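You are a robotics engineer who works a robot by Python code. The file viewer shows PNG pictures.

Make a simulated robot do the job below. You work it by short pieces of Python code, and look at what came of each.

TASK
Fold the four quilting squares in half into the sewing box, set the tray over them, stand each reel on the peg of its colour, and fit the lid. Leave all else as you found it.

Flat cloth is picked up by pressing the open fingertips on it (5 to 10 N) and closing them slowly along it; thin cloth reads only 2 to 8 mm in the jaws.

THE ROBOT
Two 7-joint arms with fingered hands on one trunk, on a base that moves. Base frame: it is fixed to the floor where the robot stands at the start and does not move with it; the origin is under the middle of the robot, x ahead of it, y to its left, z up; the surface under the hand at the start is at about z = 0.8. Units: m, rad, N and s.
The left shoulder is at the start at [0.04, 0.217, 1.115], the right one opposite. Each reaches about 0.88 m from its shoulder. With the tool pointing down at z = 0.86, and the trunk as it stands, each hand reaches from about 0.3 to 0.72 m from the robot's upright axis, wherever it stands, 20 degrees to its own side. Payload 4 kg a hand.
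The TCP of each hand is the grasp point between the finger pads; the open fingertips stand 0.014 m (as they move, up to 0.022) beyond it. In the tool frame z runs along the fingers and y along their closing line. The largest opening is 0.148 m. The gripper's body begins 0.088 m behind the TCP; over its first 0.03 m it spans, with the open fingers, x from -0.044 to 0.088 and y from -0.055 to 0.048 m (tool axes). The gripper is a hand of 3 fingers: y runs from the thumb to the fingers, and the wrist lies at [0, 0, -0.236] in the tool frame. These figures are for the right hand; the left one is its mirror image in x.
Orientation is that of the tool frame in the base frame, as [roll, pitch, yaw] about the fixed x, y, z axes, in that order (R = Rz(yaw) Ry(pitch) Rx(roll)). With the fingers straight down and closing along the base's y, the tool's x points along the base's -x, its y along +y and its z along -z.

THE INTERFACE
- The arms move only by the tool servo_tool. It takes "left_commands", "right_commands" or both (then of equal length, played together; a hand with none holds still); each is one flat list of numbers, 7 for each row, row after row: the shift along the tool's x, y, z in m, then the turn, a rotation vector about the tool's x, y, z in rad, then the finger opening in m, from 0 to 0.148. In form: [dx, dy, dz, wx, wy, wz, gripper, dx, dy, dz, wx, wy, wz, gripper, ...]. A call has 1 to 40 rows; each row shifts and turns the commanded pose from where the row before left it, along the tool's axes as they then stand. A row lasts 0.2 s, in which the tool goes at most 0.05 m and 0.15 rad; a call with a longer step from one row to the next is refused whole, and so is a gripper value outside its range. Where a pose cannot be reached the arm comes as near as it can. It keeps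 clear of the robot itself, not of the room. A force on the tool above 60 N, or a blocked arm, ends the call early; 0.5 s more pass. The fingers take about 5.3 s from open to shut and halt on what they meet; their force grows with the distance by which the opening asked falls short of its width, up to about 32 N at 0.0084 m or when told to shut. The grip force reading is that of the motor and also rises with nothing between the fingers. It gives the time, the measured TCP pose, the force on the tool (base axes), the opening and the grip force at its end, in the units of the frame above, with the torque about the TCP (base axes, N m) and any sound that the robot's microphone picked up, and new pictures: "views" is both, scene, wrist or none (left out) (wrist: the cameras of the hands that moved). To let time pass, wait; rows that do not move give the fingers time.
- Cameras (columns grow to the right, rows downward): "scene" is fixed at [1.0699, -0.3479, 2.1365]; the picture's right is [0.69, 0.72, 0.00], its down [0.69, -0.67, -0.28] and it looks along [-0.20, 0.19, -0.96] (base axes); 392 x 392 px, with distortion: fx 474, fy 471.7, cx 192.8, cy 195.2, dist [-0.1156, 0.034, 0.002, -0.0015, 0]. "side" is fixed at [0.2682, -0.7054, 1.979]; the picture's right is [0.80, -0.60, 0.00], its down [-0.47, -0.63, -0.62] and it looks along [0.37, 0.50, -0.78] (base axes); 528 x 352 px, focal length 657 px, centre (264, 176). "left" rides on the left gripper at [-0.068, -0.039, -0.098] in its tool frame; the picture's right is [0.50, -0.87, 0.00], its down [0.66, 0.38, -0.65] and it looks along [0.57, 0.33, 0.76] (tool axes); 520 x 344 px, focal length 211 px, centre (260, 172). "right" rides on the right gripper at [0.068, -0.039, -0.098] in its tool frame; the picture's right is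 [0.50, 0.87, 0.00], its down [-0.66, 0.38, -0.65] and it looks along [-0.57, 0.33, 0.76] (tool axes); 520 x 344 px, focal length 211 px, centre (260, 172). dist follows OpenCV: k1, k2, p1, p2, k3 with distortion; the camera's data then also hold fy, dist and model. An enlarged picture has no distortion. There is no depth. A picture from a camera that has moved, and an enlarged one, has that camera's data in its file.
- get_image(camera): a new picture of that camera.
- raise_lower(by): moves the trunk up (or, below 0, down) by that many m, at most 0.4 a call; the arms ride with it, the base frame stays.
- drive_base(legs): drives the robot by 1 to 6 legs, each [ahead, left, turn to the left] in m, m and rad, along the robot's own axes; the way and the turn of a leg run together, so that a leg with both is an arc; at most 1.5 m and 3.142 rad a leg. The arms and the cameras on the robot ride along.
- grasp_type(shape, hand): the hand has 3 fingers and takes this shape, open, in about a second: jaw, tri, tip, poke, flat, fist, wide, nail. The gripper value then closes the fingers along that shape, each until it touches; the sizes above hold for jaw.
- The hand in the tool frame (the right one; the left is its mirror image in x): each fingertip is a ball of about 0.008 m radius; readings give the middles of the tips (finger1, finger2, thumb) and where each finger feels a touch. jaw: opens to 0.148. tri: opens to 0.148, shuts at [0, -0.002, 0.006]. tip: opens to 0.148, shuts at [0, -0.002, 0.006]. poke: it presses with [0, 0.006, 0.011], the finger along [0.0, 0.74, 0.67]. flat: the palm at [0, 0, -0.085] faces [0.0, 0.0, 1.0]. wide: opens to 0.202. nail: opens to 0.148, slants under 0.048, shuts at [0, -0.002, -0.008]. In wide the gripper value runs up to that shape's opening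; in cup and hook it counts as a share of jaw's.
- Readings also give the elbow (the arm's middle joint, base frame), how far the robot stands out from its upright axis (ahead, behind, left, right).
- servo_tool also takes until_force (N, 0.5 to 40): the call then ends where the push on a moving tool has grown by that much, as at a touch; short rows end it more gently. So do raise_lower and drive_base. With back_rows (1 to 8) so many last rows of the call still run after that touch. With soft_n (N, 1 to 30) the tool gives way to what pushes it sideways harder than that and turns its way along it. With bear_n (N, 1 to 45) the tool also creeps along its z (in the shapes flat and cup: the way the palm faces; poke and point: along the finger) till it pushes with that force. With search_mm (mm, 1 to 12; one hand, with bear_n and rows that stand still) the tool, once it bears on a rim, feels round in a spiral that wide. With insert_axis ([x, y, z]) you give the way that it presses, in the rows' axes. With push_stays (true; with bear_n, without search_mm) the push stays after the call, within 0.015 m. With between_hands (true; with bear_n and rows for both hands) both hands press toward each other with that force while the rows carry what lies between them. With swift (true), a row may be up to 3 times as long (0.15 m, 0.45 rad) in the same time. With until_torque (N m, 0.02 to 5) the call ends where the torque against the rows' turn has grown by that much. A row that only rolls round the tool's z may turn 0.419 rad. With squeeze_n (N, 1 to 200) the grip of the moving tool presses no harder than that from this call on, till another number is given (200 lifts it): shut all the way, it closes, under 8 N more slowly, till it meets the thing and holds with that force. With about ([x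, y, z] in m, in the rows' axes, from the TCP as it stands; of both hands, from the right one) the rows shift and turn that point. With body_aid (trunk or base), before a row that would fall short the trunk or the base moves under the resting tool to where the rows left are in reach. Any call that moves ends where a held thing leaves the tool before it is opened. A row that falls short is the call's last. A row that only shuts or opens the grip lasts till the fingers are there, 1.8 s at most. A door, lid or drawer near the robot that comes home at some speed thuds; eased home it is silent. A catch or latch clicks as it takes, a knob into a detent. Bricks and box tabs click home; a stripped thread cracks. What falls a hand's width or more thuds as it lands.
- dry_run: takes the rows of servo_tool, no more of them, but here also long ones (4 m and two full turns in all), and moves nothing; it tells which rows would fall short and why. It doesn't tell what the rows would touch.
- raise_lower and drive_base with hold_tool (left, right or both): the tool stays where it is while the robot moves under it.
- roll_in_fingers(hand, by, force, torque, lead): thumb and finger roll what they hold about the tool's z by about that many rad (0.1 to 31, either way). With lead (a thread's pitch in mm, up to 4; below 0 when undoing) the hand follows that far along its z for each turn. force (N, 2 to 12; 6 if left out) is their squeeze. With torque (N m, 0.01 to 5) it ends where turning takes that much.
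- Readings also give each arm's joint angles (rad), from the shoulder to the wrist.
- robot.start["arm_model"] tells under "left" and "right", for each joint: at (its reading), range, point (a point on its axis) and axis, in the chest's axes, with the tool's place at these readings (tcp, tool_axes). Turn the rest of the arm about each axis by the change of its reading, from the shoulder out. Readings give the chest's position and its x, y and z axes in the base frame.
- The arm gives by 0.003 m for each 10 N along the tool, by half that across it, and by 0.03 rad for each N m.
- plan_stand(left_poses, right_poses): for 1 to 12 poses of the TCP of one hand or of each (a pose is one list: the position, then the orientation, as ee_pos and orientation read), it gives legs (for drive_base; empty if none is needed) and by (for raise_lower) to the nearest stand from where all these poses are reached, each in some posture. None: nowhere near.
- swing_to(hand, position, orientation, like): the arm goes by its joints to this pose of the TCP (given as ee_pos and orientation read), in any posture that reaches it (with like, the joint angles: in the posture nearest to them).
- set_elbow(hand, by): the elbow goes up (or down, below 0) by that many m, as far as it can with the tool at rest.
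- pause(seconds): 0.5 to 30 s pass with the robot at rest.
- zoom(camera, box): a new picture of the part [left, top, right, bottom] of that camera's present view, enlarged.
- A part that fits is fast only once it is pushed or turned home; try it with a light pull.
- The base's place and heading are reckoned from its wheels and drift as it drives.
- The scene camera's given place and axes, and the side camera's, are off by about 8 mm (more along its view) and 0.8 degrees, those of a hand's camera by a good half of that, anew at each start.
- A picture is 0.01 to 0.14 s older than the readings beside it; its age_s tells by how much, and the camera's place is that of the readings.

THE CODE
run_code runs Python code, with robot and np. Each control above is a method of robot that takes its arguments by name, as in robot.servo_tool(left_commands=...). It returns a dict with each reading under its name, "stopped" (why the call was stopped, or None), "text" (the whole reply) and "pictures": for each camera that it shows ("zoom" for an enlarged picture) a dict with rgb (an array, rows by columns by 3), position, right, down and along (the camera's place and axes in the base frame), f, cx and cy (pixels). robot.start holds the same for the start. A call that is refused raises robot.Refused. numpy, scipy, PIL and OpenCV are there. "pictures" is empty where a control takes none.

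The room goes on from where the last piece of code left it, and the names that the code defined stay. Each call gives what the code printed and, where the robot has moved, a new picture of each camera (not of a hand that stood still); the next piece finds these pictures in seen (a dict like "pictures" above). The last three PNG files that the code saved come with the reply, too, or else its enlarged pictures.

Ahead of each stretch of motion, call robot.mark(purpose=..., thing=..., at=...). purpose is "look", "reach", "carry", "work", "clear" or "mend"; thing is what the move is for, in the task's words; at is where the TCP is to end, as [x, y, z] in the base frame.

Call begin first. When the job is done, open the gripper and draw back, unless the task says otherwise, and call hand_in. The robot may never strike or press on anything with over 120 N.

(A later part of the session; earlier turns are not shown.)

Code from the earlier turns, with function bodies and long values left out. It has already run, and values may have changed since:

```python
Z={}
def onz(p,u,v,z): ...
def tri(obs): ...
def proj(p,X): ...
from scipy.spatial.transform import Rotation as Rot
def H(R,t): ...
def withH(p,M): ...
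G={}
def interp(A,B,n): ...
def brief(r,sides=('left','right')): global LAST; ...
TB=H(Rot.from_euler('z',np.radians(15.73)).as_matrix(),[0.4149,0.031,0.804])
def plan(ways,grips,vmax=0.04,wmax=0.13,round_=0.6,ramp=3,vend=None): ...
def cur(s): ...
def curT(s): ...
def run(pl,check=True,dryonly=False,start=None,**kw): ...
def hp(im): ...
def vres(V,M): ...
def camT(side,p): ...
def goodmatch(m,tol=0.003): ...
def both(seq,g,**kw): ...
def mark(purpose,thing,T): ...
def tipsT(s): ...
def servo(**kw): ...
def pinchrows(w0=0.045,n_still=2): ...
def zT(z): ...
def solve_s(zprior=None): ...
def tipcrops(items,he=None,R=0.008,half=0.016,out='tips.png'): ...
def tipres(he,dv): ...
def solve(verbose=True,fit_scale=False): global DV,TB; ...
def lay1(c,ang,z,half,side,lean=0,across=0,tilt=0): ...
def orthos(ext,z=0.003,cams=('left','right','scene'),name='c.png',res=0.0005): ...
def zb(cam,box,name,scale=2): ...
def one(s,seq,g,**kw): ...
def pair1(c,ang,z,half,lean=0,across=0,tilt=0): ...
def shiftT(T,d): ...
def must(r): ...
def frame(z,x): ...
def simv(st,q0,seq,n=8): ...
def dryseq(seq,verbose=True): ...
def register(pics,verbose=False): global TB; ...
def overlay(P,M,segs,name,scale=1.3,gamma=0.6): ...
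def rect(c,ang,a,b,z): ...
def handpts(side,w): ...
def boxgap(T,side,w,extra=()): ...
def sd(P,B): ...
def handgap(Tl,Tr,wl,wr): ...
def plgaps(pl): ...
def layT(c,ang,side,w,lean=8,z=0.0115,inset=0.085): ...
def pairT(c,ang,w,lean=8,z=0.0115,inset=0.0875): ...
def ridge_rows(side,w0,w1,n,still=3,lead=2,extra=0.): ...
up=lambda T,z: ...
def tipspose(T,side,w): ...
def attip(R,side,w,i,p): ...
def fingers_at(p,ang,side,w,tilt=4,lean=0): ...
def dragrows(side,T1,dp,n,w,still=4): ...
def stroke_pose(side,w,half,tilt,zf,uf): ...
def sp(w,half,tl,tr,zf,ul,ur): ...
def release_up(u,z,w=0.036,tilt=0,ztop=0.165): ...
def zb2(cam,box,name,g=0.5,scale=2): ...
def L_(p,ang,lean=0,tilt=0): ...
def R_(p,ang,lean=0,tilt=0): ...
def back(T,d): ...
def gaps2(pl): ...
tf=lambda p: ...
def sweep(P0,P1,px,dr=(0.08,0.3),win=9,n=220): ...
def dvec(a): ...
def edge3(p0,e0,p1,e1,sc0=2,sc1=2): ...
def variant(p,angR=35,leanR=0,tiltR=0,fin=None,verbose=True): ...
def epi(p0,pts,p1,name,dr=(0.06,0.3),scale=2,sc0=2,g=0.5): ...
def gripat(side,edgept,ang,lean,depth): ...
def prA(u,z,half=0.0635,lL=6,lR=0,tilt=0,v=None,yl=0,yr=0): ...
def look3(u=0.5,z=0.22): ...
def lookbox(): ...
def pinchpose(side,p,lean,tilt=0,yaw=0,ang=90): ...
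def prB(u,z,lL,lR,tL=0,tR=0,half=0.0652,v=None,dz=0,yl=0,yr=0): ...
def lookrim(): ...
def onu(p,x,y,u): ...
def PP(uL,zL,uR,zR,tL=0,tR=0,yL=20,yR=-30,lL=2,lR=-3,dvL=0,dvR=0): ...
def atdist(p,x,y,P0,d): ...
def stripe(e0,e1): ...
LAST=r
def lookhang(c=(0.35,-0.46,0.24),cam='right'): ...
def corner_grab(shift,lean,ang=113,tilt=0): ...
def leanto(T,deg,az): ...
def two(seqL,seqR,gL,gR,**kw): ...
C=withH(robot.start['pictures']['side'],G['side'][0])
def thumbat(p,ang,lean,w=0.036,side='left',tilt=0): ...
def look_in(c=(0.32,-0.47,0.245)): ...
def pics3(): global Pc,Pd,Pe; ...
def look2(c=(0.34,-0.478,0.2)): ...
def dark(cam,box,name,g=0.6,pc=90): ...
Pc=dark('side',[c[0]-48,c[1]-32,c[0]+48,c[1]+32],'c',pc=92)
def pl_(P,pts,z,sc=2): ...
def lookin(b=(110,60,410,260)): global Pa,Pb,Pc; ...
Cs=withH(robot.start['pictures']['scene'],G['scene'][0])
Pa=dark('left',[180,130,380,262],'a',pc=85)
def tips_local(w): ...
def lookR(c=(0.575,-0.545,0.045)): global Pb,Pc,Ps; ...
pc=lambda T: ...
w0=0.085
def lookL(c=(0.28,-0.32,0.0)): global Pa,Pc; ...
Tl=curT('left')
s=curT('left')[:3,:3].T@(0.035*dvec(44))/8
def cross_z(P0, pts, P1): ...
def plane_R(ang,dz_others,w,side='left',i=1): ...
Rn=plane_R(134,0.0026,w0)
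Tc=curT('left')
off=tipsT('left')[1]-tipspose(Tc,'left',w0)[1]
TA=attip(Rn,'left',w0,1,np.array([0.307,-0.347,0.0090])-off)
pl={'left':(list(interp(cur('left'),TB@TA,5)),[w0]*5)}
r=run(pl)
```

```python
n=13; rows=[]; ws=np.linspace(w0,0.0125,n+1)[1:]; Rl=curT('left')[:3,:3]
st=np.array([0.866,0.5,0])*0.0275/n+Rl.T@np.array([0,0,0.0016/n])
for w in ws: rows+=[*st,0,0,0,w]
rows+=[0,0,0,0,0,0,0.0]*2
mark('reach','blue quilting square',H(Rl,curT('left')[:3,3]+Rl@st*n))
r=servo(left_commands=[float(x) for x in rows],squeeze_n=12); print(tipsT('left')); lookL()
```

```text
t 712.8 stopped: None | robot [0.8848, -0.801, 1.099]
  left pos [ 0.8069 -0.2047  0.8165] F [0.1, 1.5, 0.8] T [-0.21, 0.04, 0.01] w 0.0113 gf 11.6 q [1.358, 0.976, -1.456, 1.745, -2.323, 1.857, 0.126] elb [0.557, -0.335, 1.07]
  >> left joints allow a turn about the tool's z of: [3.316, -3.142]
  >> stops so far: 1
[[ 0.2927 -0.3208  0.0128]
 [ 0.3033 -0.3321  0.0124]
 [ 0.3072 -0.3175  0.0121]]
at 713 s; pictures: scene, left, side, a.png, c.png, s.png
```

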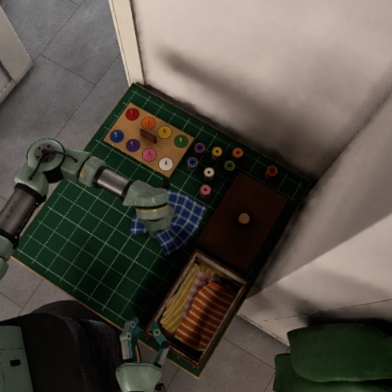

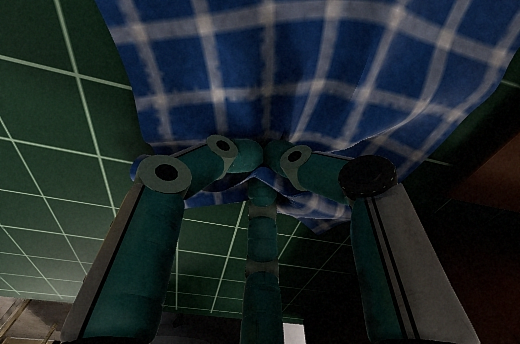

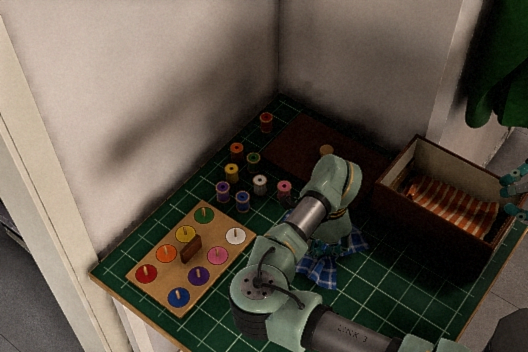

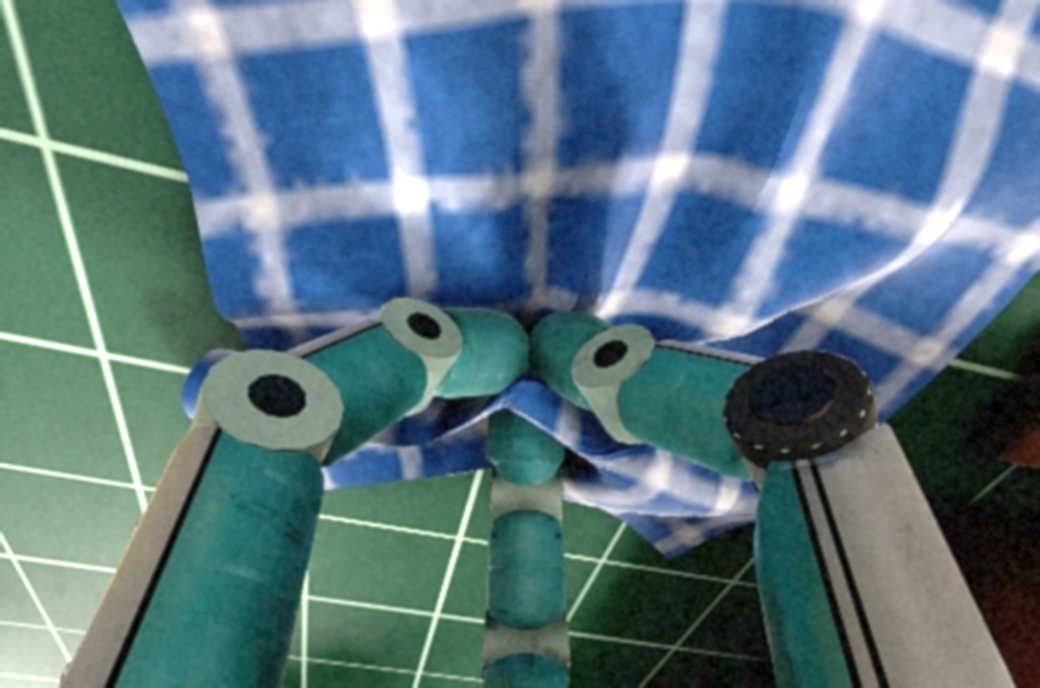

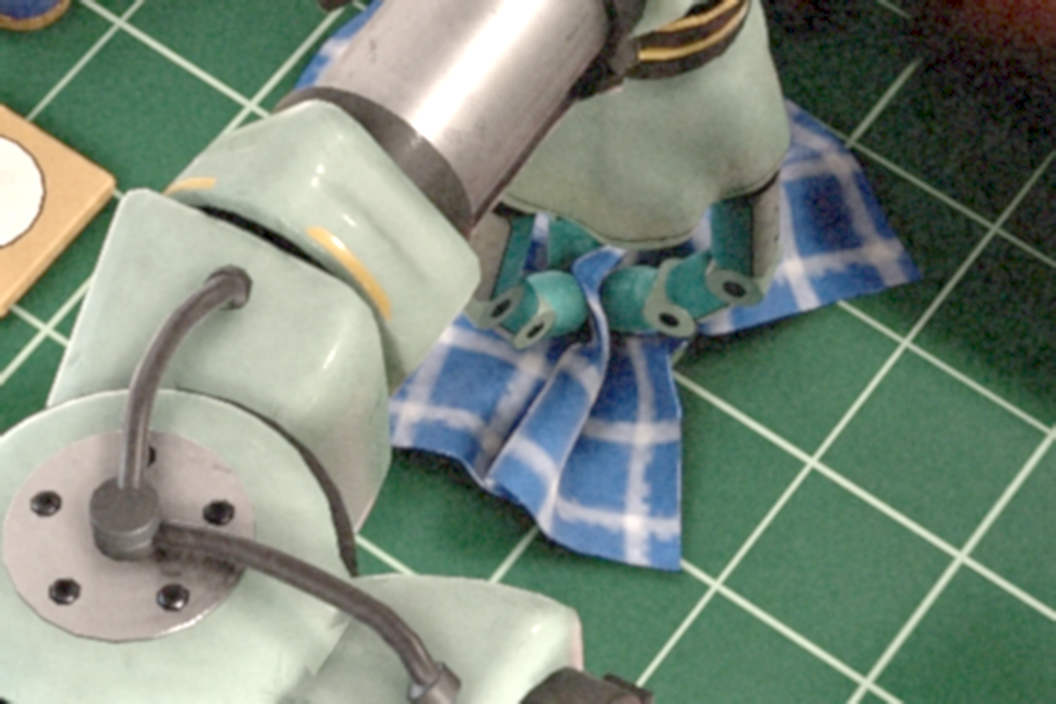

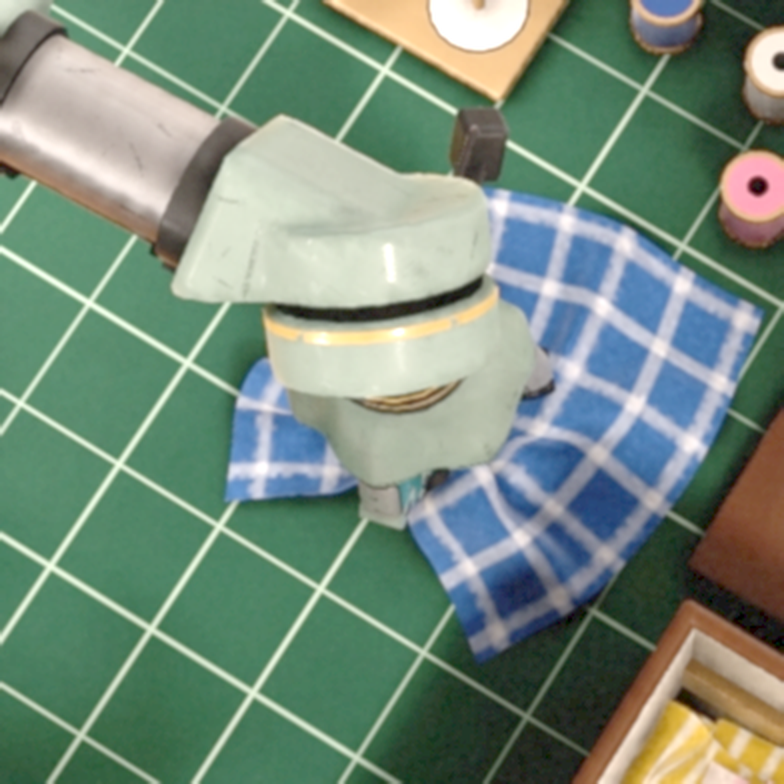

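```python
sL=[L_((0.302,-0.335,0.06),134,0),L_((0.31,-0.37,0.22),130,0),L_((0.33,-0.44,0.35),120,0)]
pl=one('left',sL,0.0,vmax=[0.012,0.025,0.03,0.025],ramp=3); gaps2(pl)
mark('carry','blue quilting square',sL[-1])
r=run(pl); r=robot.pause(seconds=2.0); brief(r,('left',))
lookhang((0.33,-0.44,0.23),'right')
```

```text
arm gap 0.165 hand gap 0.1475 box {'left': (0.0826, '-u')} room {'left': {'coat': 0.348, 'back': 0.254, 'wall': 0.27}} rows 16
16 rows
t 716.5 stopped: None | robot [0.8848, -0.801, 1.099]
  left pos [ 0.8672 -0.3111  1.1496] F [0.2, 0.9, 0.0] T [-0.15, 0.06, 0.01] w 0.0113 gf 12.2 q [2.15, 0.761, -1.506, 1.724, -2.072, 2.525, -0.222] elb [0.612, -0.349, 1.273]
  >> left joints allow a turn about the tool's z of: [2.793, -3.316]
  >> stops so far: 1
t 718.5 stopped: None | robot [0.8848, -0.801, 1.099]
  left pos [ 0.8671 -0.3111  1.1496] F [-0.1, 0.9, 0.1] T [-0.16, 0.0, 0.01] w 0.0113 gf 12.3 q [2.149, 0.761, -1.506, 1.726, -2.07, 2.525, -0.222] elb [0.612, -0.349, 1.273]
  >> stops so far: 1
at 719 s; pictures: scene, left, side, a.png, c.png, b.png
```

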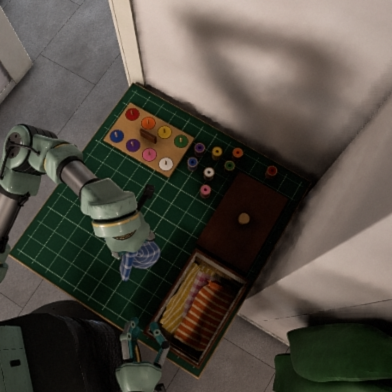

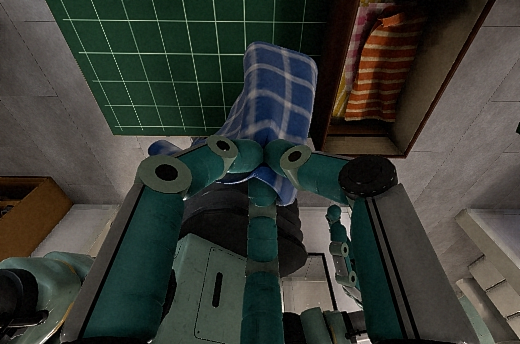

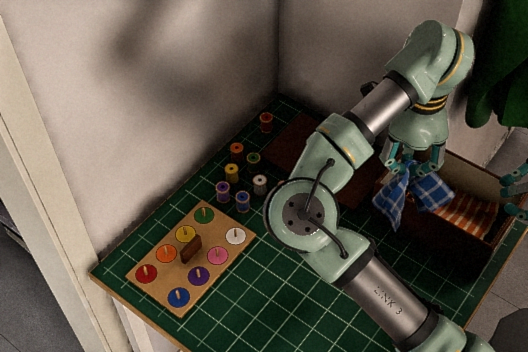

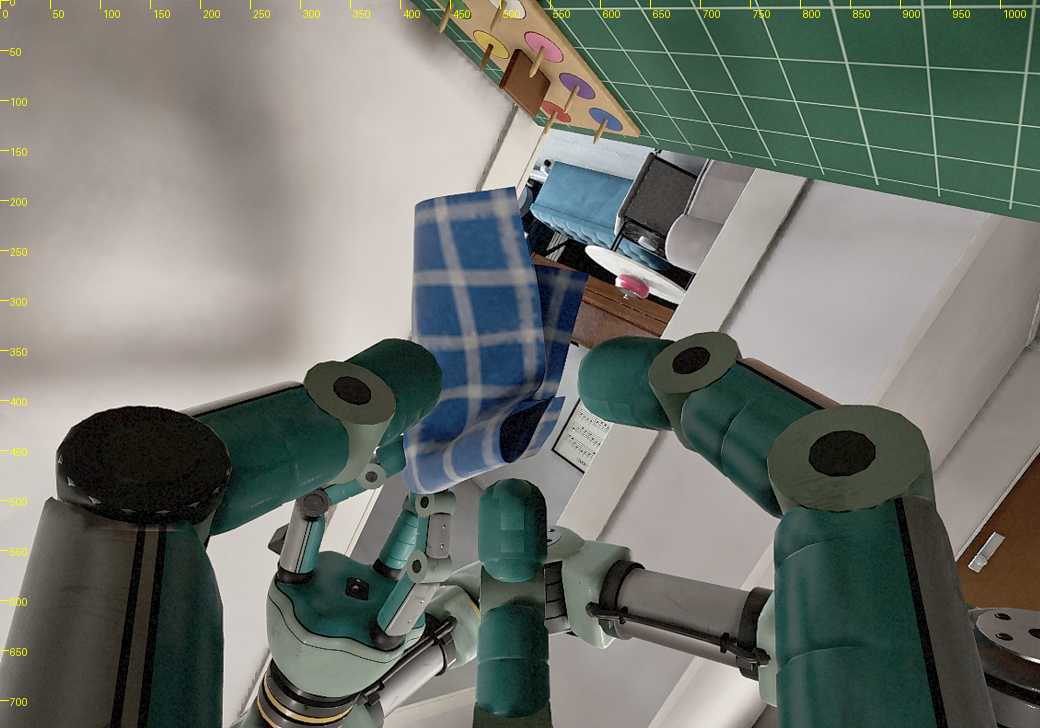

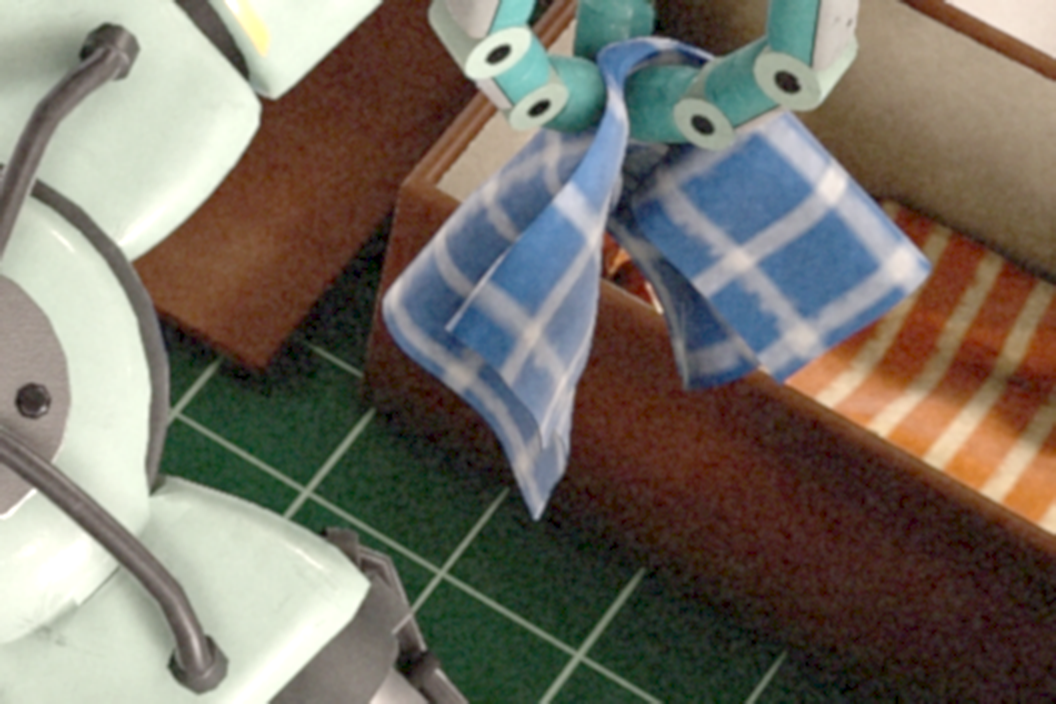

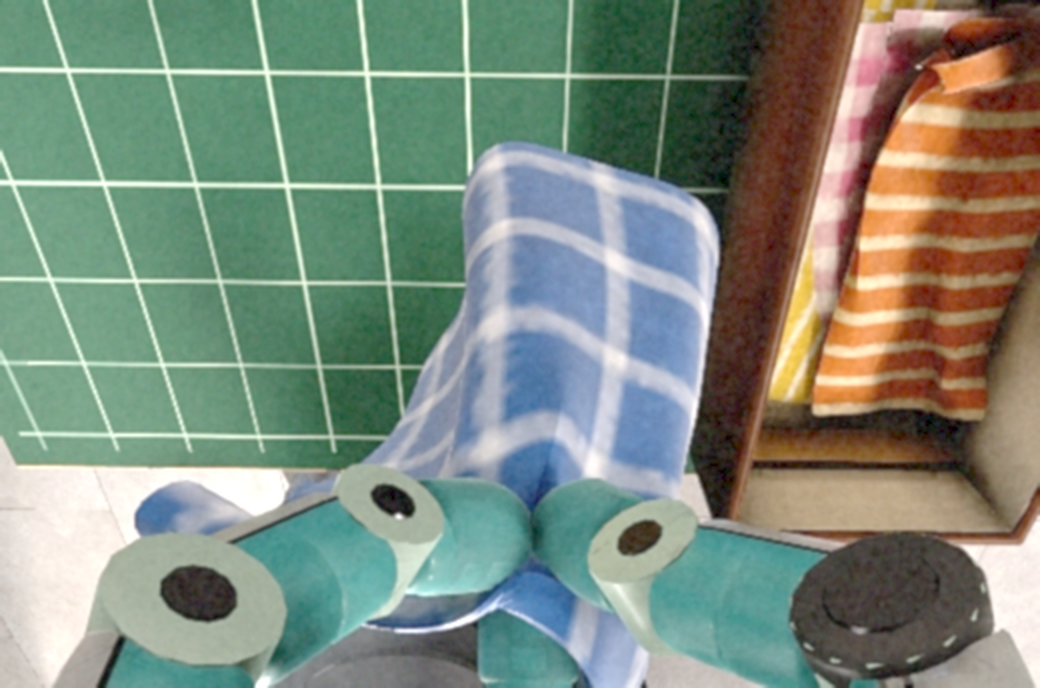

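```python
zb2('right',[190,55,320,205],'e',scale=2,g=0.55); c2=proj(C,(0.335,-0.45,0.255)); zb2('side',[c2[0]-54,c2[1]-36,c2[0]+54,c2[1]+36],'c',scale=2)
c2=proj(Cs,(0.335,-0.45,0.24)); zb2('scene',[c2[0]-33,c2[1]-33,c2[0]+33,c2[1]+33],'s',scale=2)
Pe=withH(Z['e'],camT('right',Z['e'])); Pc=withH(Z['c'],G['side'][0]); Ps=withH(Z['s'],G['scene'][0])
```

```text
at 719 s; pictures: e.png, c.png, s.png
```

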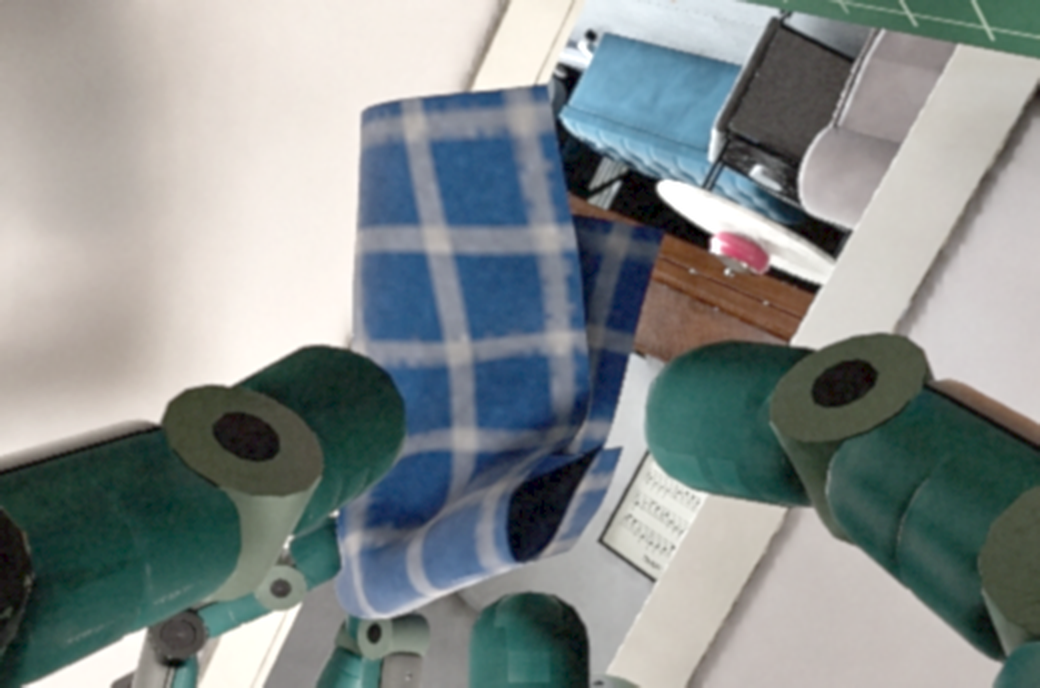

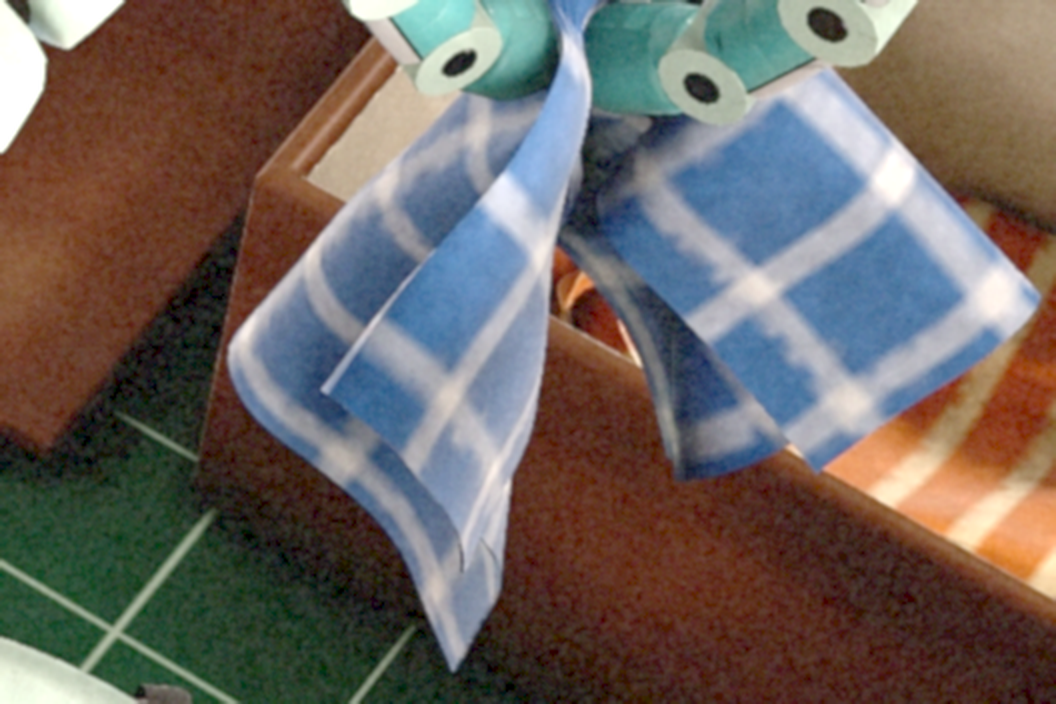

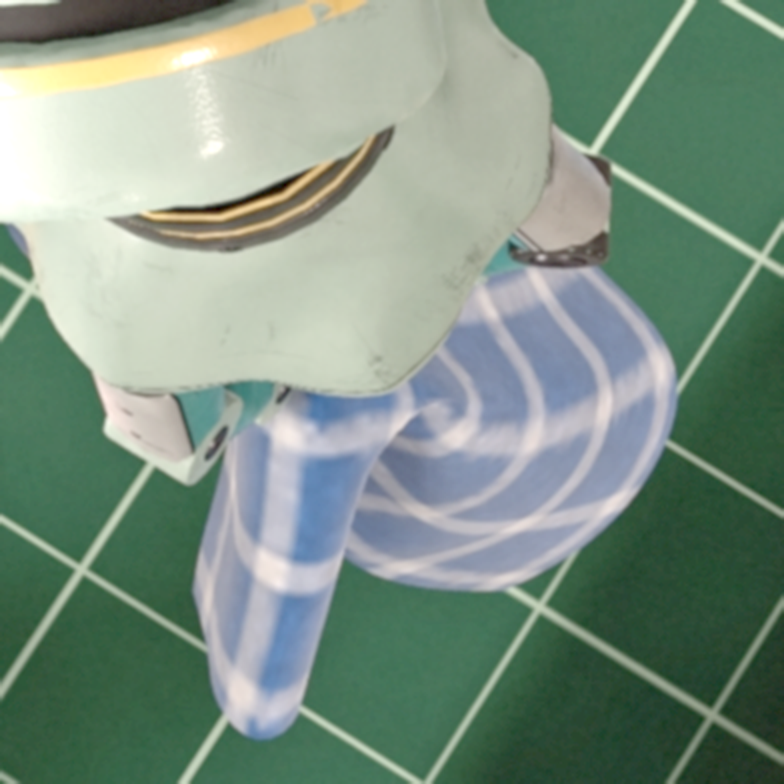

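```python
for n,a,b in [('FR',(548,86),(680,480)),('FL',(663,229),(455,670)),('NL',(621,448),(462,570)),('NL2',(621,448),(323,392)),('NR',(600,448),(818,472))]:
    print(n,tri([(Pe,a[0]/2,a[1]/2),(Pc,b[0]/2,b[1]/2)]))
print('NR outer edge'); En=edge3(Pc,[(818,472),(870,435),(930,392),(990,345),(1040,300)],Pe,[(600,448),(580,490),(560,530),(535,558),(515,560),(508,530),(512,495),(540,470),(575,440),(588,400)])
print('NR other edge'); En2=edge3(Pc,[(818,472),(770,415),(720,355),(670,305),(620,250)],Pe,[(600,448),(570,452),(540,465),(515,490)])
print('FR side edge'); Ef=edge3(Pc,[(680,480),(665,440),(645,380),(615,315),(570,255)],Pe,[(548,86),(560,160),(577,250),(586,340),(588,410),(570,450)])
print('FR bottom edge'); Ef2=edge3(Pc,[(680,480),(730,472),(785,447)],Pe,[(548,86),(480,90),(420,97),(365,107)])
```

```text
FR (array([ 0.3695, -0.4717,  0.1997]), [0.0027, 0.0027])
FL (array([ 0.2992, -0.4638,  0.2108]), [0.0009, 0.0009])
NL (array([ 0.2726, -0.4694,  0.2782]), [0.0005, 0.0005])
NL2 (array([ 0.267 , -0.4476,  0.2891]), [0.0162, 0.0162])
NR (array([ 0.3297, -0.5062,  0.2744]), [0.0007, 0.0007])
NR outer edge
[818. 472.] [600. 448.] [ 0.3297 -0.5062  0.2744] 0.0007
[870. 435.] [584. 413.] [ 0.3465 -0.5087  0.2674] 0.0
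[930. 392.] [570. 510.] [ 0.343  -0.5167  0.2908] 0.0
[990. 345.] [546. 545.] [ 0.3509 -0.5216  0.2999] 0.0
[1040.  300.] [520. 560.] [ 0.3612 -0.5245  0.3039] 0.0
NR other edge
[818. 472.] [600. 448.] [ 0.3297 -0.5062  0.2744] 0.0007
[770. 415.] [566. 454.] [ 0.3295 -0.4957  0.2813] 0.0
[720. 355.] [531. 474.] [ 0.3268 -0.4852  0.2927] 0.0
[670. 305.] [515. 490.] [ 0.3222 -0.4765  0.3017] 0.0018
[620. 250.] [515. 490.] [ 0.3187 -0.4683  0.3062] 0.0067
FR side edge
[680. 480.] [584. 321.] [ 0.3335 -0.4829  0.2468] 0.0004
[665. 440.] [573. 443.] [ 0.3149 -0.4839  0.2801] 0.0001
[645. 380.] [570. 450.] [ 0.3154 -0.4795  0.2852] 0.0048
[615. 315.] [570. 450.] [ 0.3157 -0.4736  0.289 ] 0.0105
[570. 255.] [570. 450.] [ 0.3135 -0.4661  0.2931] 0.016
FR bottom edge
[680. 480.] [548.  86.] [ 0.3695 -0.4717  0.1997] 0.0027
[730. 472.] [548.  86.] [ 0.3754 -0.4786  0.2014] 0.0026
[785. 447.] [548.  86.] [ 0.383  -0.4855  0.2041] 0.001
at 719 s; pictures: none, as the robot has not moved
```

```python
rim=[(330,545),(350,557),(390,578),(440,588),(490,590),(530,583),(580,552),(630,505),(665,450),(677,400)]
Ef2=edge3(Pe,[(548,86),(500,89),(450,93),(410,98),(380,103),(362,112)],Ps,rim)
print('grid crossings'); 
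for e in [(520,118),(415,122),(545,238),(440,238),(560,345),(462,350)]:
    print(e,[(np.round(atdist(Pe,e[0]/2,e[1]/2,d),3).tolist(),np.round(np.array(proj(Ps,atdist(Pe,e[0]/2,e[1]/2,d)))*2).astype(int).tolist()) for d in (0.21,0.225,0.24)])
print('FL edges'); E=edge3(Pc,[(455,670),(430,610),(400,545),(360,500)],Pe,[(663,229),(620,222),(575,215),(500,205)])
E=edge3(Pc,[(480,628),(500,595),(505,540),(510,480)],Pe,[(663,229),(650,280),(632,345),(615,410),(600,448)])
```

```text
[548.  86.] [505. 587.] [ 0.3703 -0.4692  0.201 ] 0.0
[500.  89.] [551. 570.] [ 0.3773 -0.4616  0.207 ] 0.0
[450.  93.] [597. 536.] [ 0.3825 -0.4512  0.213 ] 0.0001
[410.  98.] [634. 498.] [ 0.3856 -0.4409  0.2181] 0.0001
[380. 103.] [664. 452.] [ 0.3861 -0.4301  0.2221] 0.0001
[362. 112.] [677. 400.] [ 0.3833 -0.4198  0.2256] 0.0002
grid crossings
Traceback (most recent call last):
  File "code312", line 6, in <module>
    print(e,[(np.round(atdist(Pe,e[0]/2,e[1]/2,d),3).tolist(),np.round(np.array(proj(Ps,atdist(Pe,e[0]/2,e[1]/2,d)))*2).astype(int).tolist()) for d in (0.21,0.225,0.24)])
                       ~~~~~~^^^^^^^^^^^^^^^^^^^^
TypeError: atdist() missing 1 required positional argument: 'd'
at 719 s; pictures: none, as the robot has not moved
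```

```python
import inspect
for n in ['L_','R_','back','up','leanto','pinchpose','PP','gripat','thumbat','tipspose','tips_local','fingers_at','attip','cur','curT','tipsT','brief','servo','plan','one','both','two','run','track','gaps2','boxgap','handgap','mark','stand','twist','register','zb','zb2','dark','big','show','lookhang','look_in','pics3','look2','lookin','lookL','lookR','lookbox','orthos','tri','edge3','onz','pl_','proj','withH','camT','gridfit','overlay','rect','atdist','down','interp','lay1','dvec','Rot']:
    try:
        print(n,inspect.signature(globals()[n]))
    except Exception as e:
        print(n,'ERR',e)
np.set_printoptions(precision=4,suppress=True)
print(curT('left'));print(curT('right'))
lookhang((0.335,-0.47,0.26),'right')
```

```text
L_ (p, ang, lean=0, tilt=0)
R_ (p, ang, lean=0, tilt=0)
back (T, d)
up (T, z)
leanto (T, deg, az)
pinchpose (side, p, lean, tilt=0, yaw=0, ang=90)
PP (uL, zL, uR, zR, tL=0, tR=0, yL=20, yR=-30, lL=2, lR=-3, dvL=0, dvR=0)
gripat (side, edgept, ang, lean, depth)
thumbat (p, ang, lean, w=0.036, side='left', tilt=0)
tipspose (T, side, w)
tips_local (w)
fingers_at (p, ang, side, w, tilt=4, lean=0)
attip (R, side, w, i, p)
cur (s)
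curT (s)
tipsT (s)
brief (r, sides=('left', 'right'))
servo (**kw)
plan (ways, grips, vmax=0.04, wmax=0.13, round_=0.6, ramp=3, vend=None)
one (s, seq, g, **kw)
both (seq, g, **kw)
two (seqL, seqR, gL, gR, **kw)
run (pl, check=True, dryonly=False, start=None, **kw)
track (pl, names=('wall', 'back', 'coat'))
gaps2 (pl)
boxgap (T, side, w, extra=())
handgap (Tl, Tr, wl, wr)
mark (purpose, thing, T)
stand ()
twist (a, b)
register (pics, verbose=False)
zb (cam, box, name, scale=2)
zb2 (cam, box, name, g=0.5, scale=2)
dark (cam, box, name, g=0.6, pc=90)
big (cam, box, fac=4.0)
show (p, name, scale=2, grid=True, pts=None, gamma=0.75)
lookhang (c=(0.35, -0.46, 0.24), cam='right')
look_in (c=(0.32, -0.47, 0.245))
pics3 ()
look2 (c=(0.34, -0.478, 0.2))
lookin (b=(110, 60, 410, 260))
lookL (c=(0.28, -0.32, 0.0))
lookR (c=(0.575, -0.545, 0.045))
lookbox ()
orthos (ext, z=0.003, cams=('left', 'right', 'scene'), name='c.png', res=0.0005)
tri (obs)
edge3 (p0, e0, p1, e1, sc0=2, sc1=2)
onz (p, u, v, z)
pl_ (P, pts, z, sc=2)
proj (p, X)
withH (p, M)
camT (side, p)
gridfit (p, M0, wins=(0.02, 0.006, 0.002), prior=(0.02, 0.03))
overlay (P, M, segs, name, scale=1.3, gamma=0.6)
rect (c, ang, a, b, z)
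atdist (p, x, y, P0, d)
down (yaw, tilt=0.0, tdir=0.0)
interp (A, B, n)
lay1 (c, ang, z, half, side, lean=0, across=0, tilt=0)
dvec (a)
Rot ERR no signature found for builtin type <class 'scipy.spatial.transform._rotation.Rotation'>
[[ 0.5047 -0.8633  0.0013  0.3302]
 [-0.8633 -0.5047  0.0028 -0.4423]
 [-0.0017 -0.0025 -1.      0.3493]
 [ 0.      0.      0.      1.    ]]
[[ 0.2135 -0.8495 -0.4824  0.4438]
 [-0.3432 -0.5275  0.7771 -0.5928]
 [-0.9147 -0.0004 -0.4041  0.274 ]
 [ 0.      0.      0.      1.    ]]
at 719 s; pictures: a.png, c.png, b.png
```

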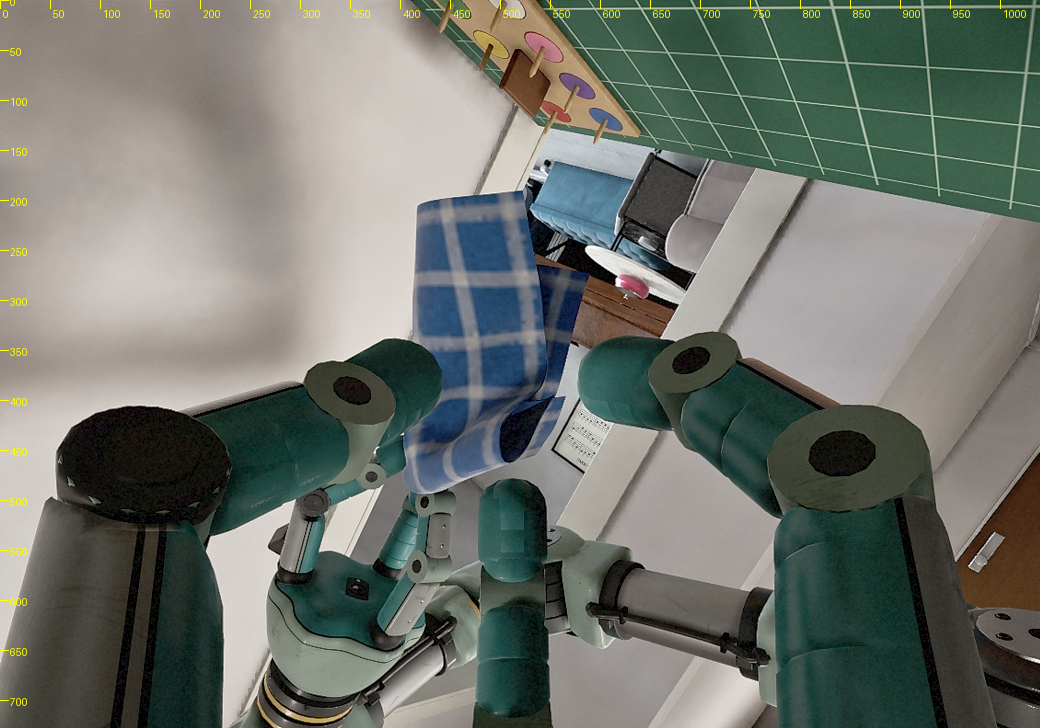

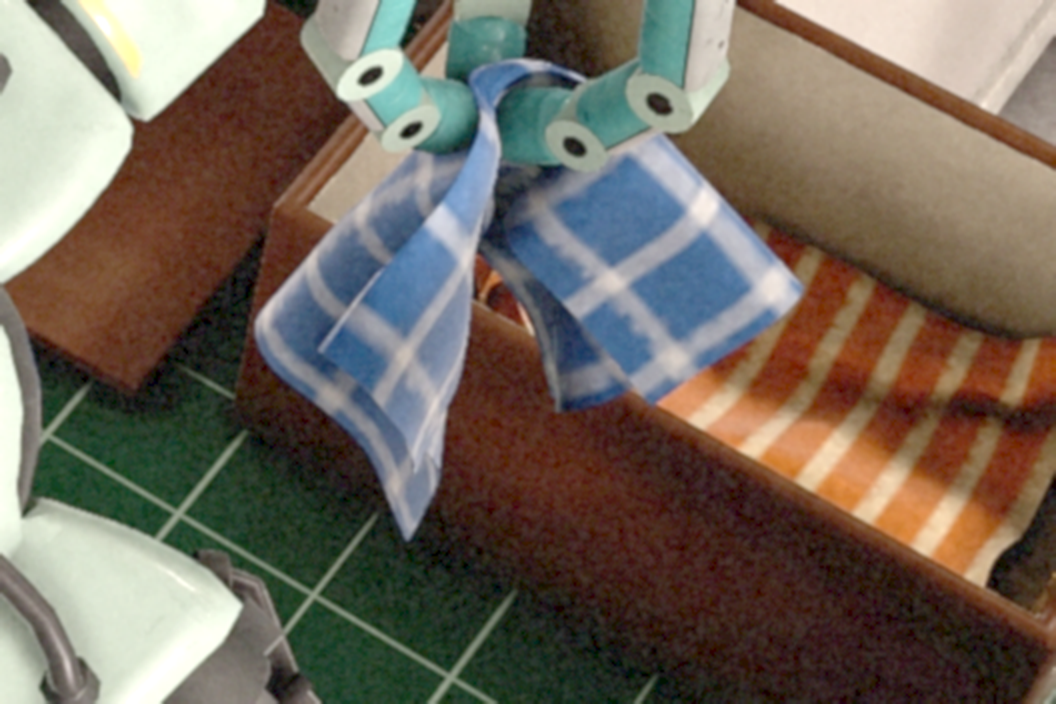

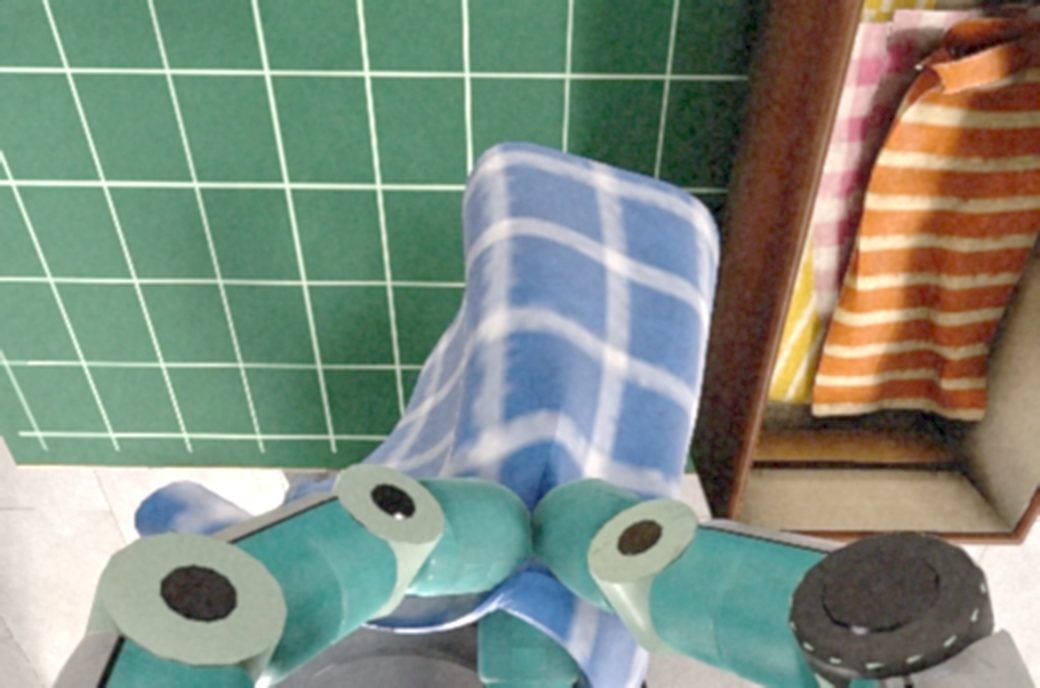

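```python
TLn=L_((0.32,-0.465,0.35),175)
for ang,lean in [(100,80),(100,72),(105,85)]:
    Tg=R_((0.365,-0.448,0.216),ang,lean)
    pl=two([TLn],[back(Tg,0.10)],None,0.036) if False else None
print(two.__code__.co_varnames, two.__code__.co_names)
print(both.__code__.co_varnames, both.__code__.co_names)
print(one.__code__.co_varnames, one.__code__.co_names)
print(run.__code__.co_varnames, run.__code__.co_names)
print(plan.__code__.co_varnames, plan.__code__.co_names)
import dis
dis.dis(two)
dis.dis(gripat)
print(LAST.keys() if isinstance(LAST,dict) else LAST)
```

```text
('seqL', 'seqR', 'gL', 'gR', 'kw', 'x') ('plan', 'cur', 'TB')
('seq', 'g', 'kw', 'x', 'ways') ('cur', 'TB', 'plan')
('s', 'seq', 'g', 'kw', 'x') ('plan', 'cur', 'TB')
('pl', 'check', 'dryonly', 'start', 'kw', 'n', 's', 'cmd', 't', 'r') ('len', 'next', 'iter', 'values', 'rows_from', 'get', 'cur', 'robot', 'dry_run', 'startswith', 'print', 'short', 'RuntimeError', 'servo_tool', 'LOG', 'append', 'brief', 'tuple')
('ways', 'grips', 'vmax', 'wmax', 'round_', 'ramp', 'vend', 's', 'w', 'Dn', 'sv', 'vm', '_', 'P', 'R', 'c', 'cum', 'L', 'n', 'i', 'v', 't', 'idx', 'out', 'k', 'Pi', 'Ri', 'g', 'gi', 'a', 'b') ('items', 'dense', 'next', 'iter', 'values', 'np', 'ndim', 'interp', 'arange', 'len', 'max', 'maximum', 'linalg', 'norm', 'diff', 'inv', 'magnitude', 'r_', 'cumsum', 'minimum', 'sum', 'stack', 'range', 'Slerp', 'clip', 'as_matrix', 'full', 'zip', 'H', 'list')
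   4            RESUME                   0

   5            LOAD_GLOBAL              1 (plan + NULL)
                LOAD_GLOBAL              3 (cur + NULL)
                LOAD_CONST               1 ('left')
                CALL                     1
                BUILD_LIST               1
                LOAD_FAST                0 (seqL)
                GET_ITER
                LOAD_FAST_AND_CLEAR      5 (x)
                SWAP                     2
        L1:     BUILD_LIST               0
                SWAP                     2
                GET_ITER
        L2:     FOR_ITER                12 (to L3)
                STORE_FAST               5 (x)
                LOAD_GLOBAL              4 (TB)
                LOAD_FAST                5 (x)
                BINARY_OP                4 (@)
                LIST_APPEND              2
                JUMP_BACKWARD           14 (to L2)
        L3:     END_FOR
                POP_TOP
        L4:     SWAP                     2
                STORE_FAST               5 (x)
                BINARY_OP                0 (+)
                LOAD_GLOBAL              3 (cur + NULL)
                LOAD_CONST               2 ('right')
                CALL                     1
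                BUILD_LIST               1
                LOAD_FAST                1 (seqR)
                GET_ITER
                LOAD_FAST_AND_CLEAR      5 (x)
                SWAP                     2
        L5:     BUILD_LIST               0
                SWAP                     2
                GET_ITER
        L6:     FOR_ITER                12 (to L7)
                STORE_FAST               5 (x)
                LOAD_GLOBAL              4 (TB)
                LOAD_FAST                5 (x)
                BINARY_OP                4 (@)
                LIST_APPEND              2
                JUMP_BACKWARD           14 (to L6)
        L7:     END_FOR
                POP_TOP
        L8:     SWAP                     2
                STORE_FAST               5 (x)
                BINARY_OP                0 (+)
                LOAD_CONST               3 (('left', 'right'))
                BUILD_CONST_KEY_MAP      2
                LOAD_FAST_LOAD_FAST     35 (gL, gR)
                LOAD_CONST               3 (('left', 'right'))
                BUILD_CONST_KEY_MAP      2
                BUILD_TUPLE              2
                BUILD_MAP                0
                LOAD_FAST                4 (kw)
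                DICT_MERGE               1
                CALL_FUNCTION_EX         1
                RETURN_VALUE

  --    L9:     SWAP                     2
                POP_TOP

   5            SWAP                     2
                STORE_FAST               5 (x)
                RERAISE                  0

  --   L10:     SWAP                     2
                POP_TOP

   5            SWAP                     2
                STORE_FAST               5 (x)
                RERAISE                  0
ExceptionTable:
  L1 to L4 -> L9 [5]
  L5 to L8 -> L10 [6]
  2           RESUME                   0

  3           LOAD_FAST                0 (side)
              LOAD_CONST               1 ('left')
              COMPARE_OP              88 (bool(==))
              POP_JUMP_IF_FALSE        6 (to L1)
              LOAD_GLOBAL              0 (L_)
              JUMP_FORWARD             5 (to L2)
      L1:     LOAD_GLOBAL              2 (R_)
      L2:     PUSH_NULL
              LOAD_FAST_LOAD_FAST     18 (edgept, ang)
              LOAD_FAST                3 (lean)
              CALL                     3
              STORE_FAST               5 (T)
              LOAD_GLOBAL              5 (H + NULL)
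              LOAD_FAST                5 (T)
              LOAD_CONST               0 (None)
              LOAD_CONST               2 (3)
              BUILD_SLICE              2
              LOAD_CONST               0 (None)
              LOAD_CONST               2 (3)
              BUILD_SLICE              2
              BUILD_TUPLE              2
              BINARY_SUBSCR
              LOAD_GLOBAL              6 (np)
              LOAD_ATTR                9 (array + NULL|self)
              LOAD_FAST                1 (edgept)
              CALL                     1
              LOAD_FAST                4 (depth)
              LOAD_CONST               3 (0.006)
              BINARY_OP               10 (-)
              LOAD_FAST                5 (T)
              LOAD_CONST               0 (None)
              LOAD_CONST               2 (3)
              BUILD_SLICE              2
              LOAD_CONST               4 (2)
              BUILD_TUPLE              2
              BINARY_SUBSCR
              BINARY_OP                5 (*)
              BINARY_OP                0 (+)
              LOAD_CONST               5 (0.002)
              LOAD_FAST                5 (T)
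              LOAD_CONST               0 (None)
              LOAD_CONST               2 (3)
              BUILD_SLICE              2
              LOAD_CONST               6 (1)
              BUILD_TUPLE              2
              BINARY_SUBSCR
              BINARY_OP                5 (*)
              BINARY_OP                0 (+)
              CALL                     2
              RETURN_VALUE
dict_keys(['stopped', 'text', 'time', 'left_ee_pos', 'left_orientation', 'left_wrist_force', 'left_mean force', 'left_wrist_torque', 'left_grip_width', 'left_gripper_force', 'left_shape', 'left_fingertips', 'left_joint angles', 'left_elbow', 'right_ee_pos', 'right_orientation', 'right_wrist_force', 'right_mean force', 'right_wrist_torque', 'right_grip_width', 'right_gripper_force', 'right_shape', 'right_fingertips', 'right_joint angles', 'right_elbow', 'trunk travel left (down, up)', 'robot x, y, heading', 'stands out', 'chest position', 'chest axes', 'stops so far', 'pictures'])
at 719 s; pictures: none, as the robot has not moved
```

```python
dis.dis(plan)
dis.dis(run)
```

```text
LOAD_FAST               28 (gi)
                CALL                     1
                BUILD_TUPLE              2
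                LOAD_FAST               23 (out)
                LOAD_FAST                7 (s)
                STORE_SUBSCR
                EXTENDED_ARG             1
                JUMP_BACKWARD          420 (to L14)

  31   L25:     END_FOR
                POP_TOP

  35            LOAD_FAST               23 (out)
                RETURN_VALUE

  --   L26:     SWAP                     2
                POP_TOP

  19            SWAP                     3
                STORE_FAST               8 (w)
                STORE_FAST               7 (s)
                RERAISE                  0

  --   L27:     SWAP                     2
                POP_TOP

  22            SWAP                     4
                STORE_FAST              14 (R)
                STORE_FAST              13 (P)
                STORE_FAST              12 (_)
                RERAISE                  0

  --   L28:     SWAP                     2
                POP_TOP

  32            SWAP                     2
                STORE_FAST              24 (k)
                RERAISE                  0

  --   L29:     SWAP                     2
                POP_TOP

  34            SWAP                     3
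                STORE_FAST              30 (b)
                STORE_FAST              29 (a)
                RERAISE                  0
ExceptionTable:
  L1 to L4 -> L26 [3]
  L7 to L10 -> L27 [6]
  L15 to L18 -> L28 [5]
  L21 to L24 -> L29 [4]
  48            RESUME                   0

  49            LOAD_GLOBAL              1 (len + NULL)
                LOAD_GLOBAL              3 (next + NULL)
                LOAD_GLOBAL              5 (iter + NULL)
                LOAD_FAST                0 (pl)
                LOAD_ATTR                7 (values + NULL|self)
                CALL                     0
                CALL                     1
                CALL                     1
                LOAD_CONST               1 (0)
                BINARY_SUBSCR
                CALL                     1
                STORE_FAST               5 (n)

  50            LOAD_FAST                0 (pl)
                GET_ITER
                LOAD_FAST_AND_CLEAR      6 (s)
                SWAP                     2
        L1:     BUILD_MAP                0
                SWAP                     2
                GET_ITER
        L2:     FOR_ITER                54 (to L4)
                STORE_FAST_LOAD_FAST   102 (s, s)
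                LOAD_CONST               2 ('_commands')
                BINARY_OP                0 (+)
                LOAD_GLOBAL              9 (rows_from + NULL)
                LOAD_FAST                3 (start)
                COPY                     1
                TO_BOOL
                POP_JUMP_IF_TRUE         2 (to L3)
                POP_TOP
                BUILD_MAP                0
        L3:     LOAD_ATTR               11 (get + NULL|self)
                LOAD_FAST                6 (s)
                LOAD_GLOBAL             13 (cur + NULL)
                LOAD_FAST                6 (s)
                CALL                     1
                CALL                     2
                BUILD_LIST               1
                LOAD_FAST_LOAD_FAST      6 (pl, s)
                BINARY_SUBSCR
                LIST_EXTEND              1
                CALL_INTRINSIC_1         6 (INTRINSIC_LIST_TO_TUPLE)
                CALL_FUNCTION_EX         0
                MAP_ADD                  2
                JUMP_BACKWARD           56 (to L2)
        L4:     END_FOR
                POP_TOP
        L5:     STORE_FAST               7 (cmd)
                STORE_FAST               6 (s)

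  51            LOAD_FAST                5 (n)
                LOAD_CONST               3 (40)
                COMPARE_OP              58 (bool(<=))
                POP_JUMP_IF_TRUE         7 (to L6)
                LOAD_ASSERTION_ERROR
                LOAD_FAST                5 (n)
                CALL                     0
                RAISE_VARARGS            1

  52    L6:     LOAD_FAST                1 (check)
                TO_BOOL
                POP_JUMP_IF_FALSE      122 (to L9)

  53            LOAD_GLOBAL             14 (robot)
                LOAD_ATTR               16 (dry_run)
                PUSH_NULL
                LOAD_CONST              10 (())
                BUILD_MAP                0
                LOAD_FAST                7 (cmd)
                DICT_MERGE               1
                CALL_FUNCTION_EX         1
                STORE_FAST               8 (t)

  54            LOAD_FAST                2 (dryonly)
                TO_BOOL
                POP_JUMP_IF_TRUE        25 (to L7)
                LOAD_FAST                8 (t)
                LOAD_CONST               4 ('text')
                BINARY_SUBSCR
                LOAD_ATTR               19 (startswith + NULL|self)
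                LOAD_CONST               5 ('every')
                CALL                     1
                TO_BOOL
                POP_JUMP_IF_TRUE        68 (to L9)

  55    L7:     LOAD_GLOBAL             21 (print + NULL)
                LOAD_CONST               6 ('DRY')
                LOAD_FAST                5 (n)
                LOAD_CONST               7 ('rows:')
                LOAD_GLOBAL             23 (short + NULL)
                LOAD_FAST                8 (t)
                CALL                     1
                CALL                     4
                POP_TOP

  56            LOAD_FAST                8 (t)
                LOAD_CONST               4 ('text')
                BINARY_SUBSCR
                LOAD_ATTR               19 (startswith + NULL|self)
                LOAD_CONST               5 ('every')
                CALL                     1
                TO_BOOL
                POP_JUMP_IF_TRUE        18 (to L8)
                LOAD_FAST                2 (dryonly)
                TO_BOOL
                POP_JUMP_IF_TRUE        11 (to L8)
                LOAD_GLOBAL             25 (RuntimeError + NULL)
                LOAD_CONST               8 ('would fall short')
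                CALL                     1
                RAISE_VARARGS            1

  57    L8:     LOAD_FAST                8 (t)
                RETURN_VALUE

  58    L9:     LOAD_GLOBAL             14 (robot)
                LOAD_ATTR               26 (servo_tool)
                PUSH_NULL
                LOAD_CONST              10 (())
                BUILD_MAP                0
                LOAD_FAST                7 (cmd)
                DICT_MERGE               1
                LOAD_FAST                4 (kw)
                DICT_MERGE               1
                CALL_FUNCTION_EX         1
                STORE_FAST               9 (r)
                LOAD_GLOBAL             28 (LOG)
                LOAD_ATTR               31 (append + NULL|self)
                LOAD_FAST                9 (r)
                CALL                     1
                POP_TOP
                LOAD_GLOBAL             21 (print + NULL)
                LOAD_FAST                5 (n)
                LOAD_CONST               9 ('rows')
                CALL                     2
                POP_TOP
                LOAD_GLOBAL             33 (brief + NULL)
                LOAD_FAST                9 (r)
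                LOAD_GLOBAL             35 (tuple + NULL)
                LOAD_FAST                0 (pl)
                CALL                     1
                CALL                     2
                POP_TOP
                LOAD_FAST                9 (r)
                RETURN_VALUE

  --   L10:     SWAP                     2
                POP_TOP

  50            SWAP                     2
                STORE_FAST               6 (s)
                RERAISE                  0
ExceptionTable:
  L1 to L5 -> L10 [2]
at 719 s; pictures: none, as the robot has not moved
```

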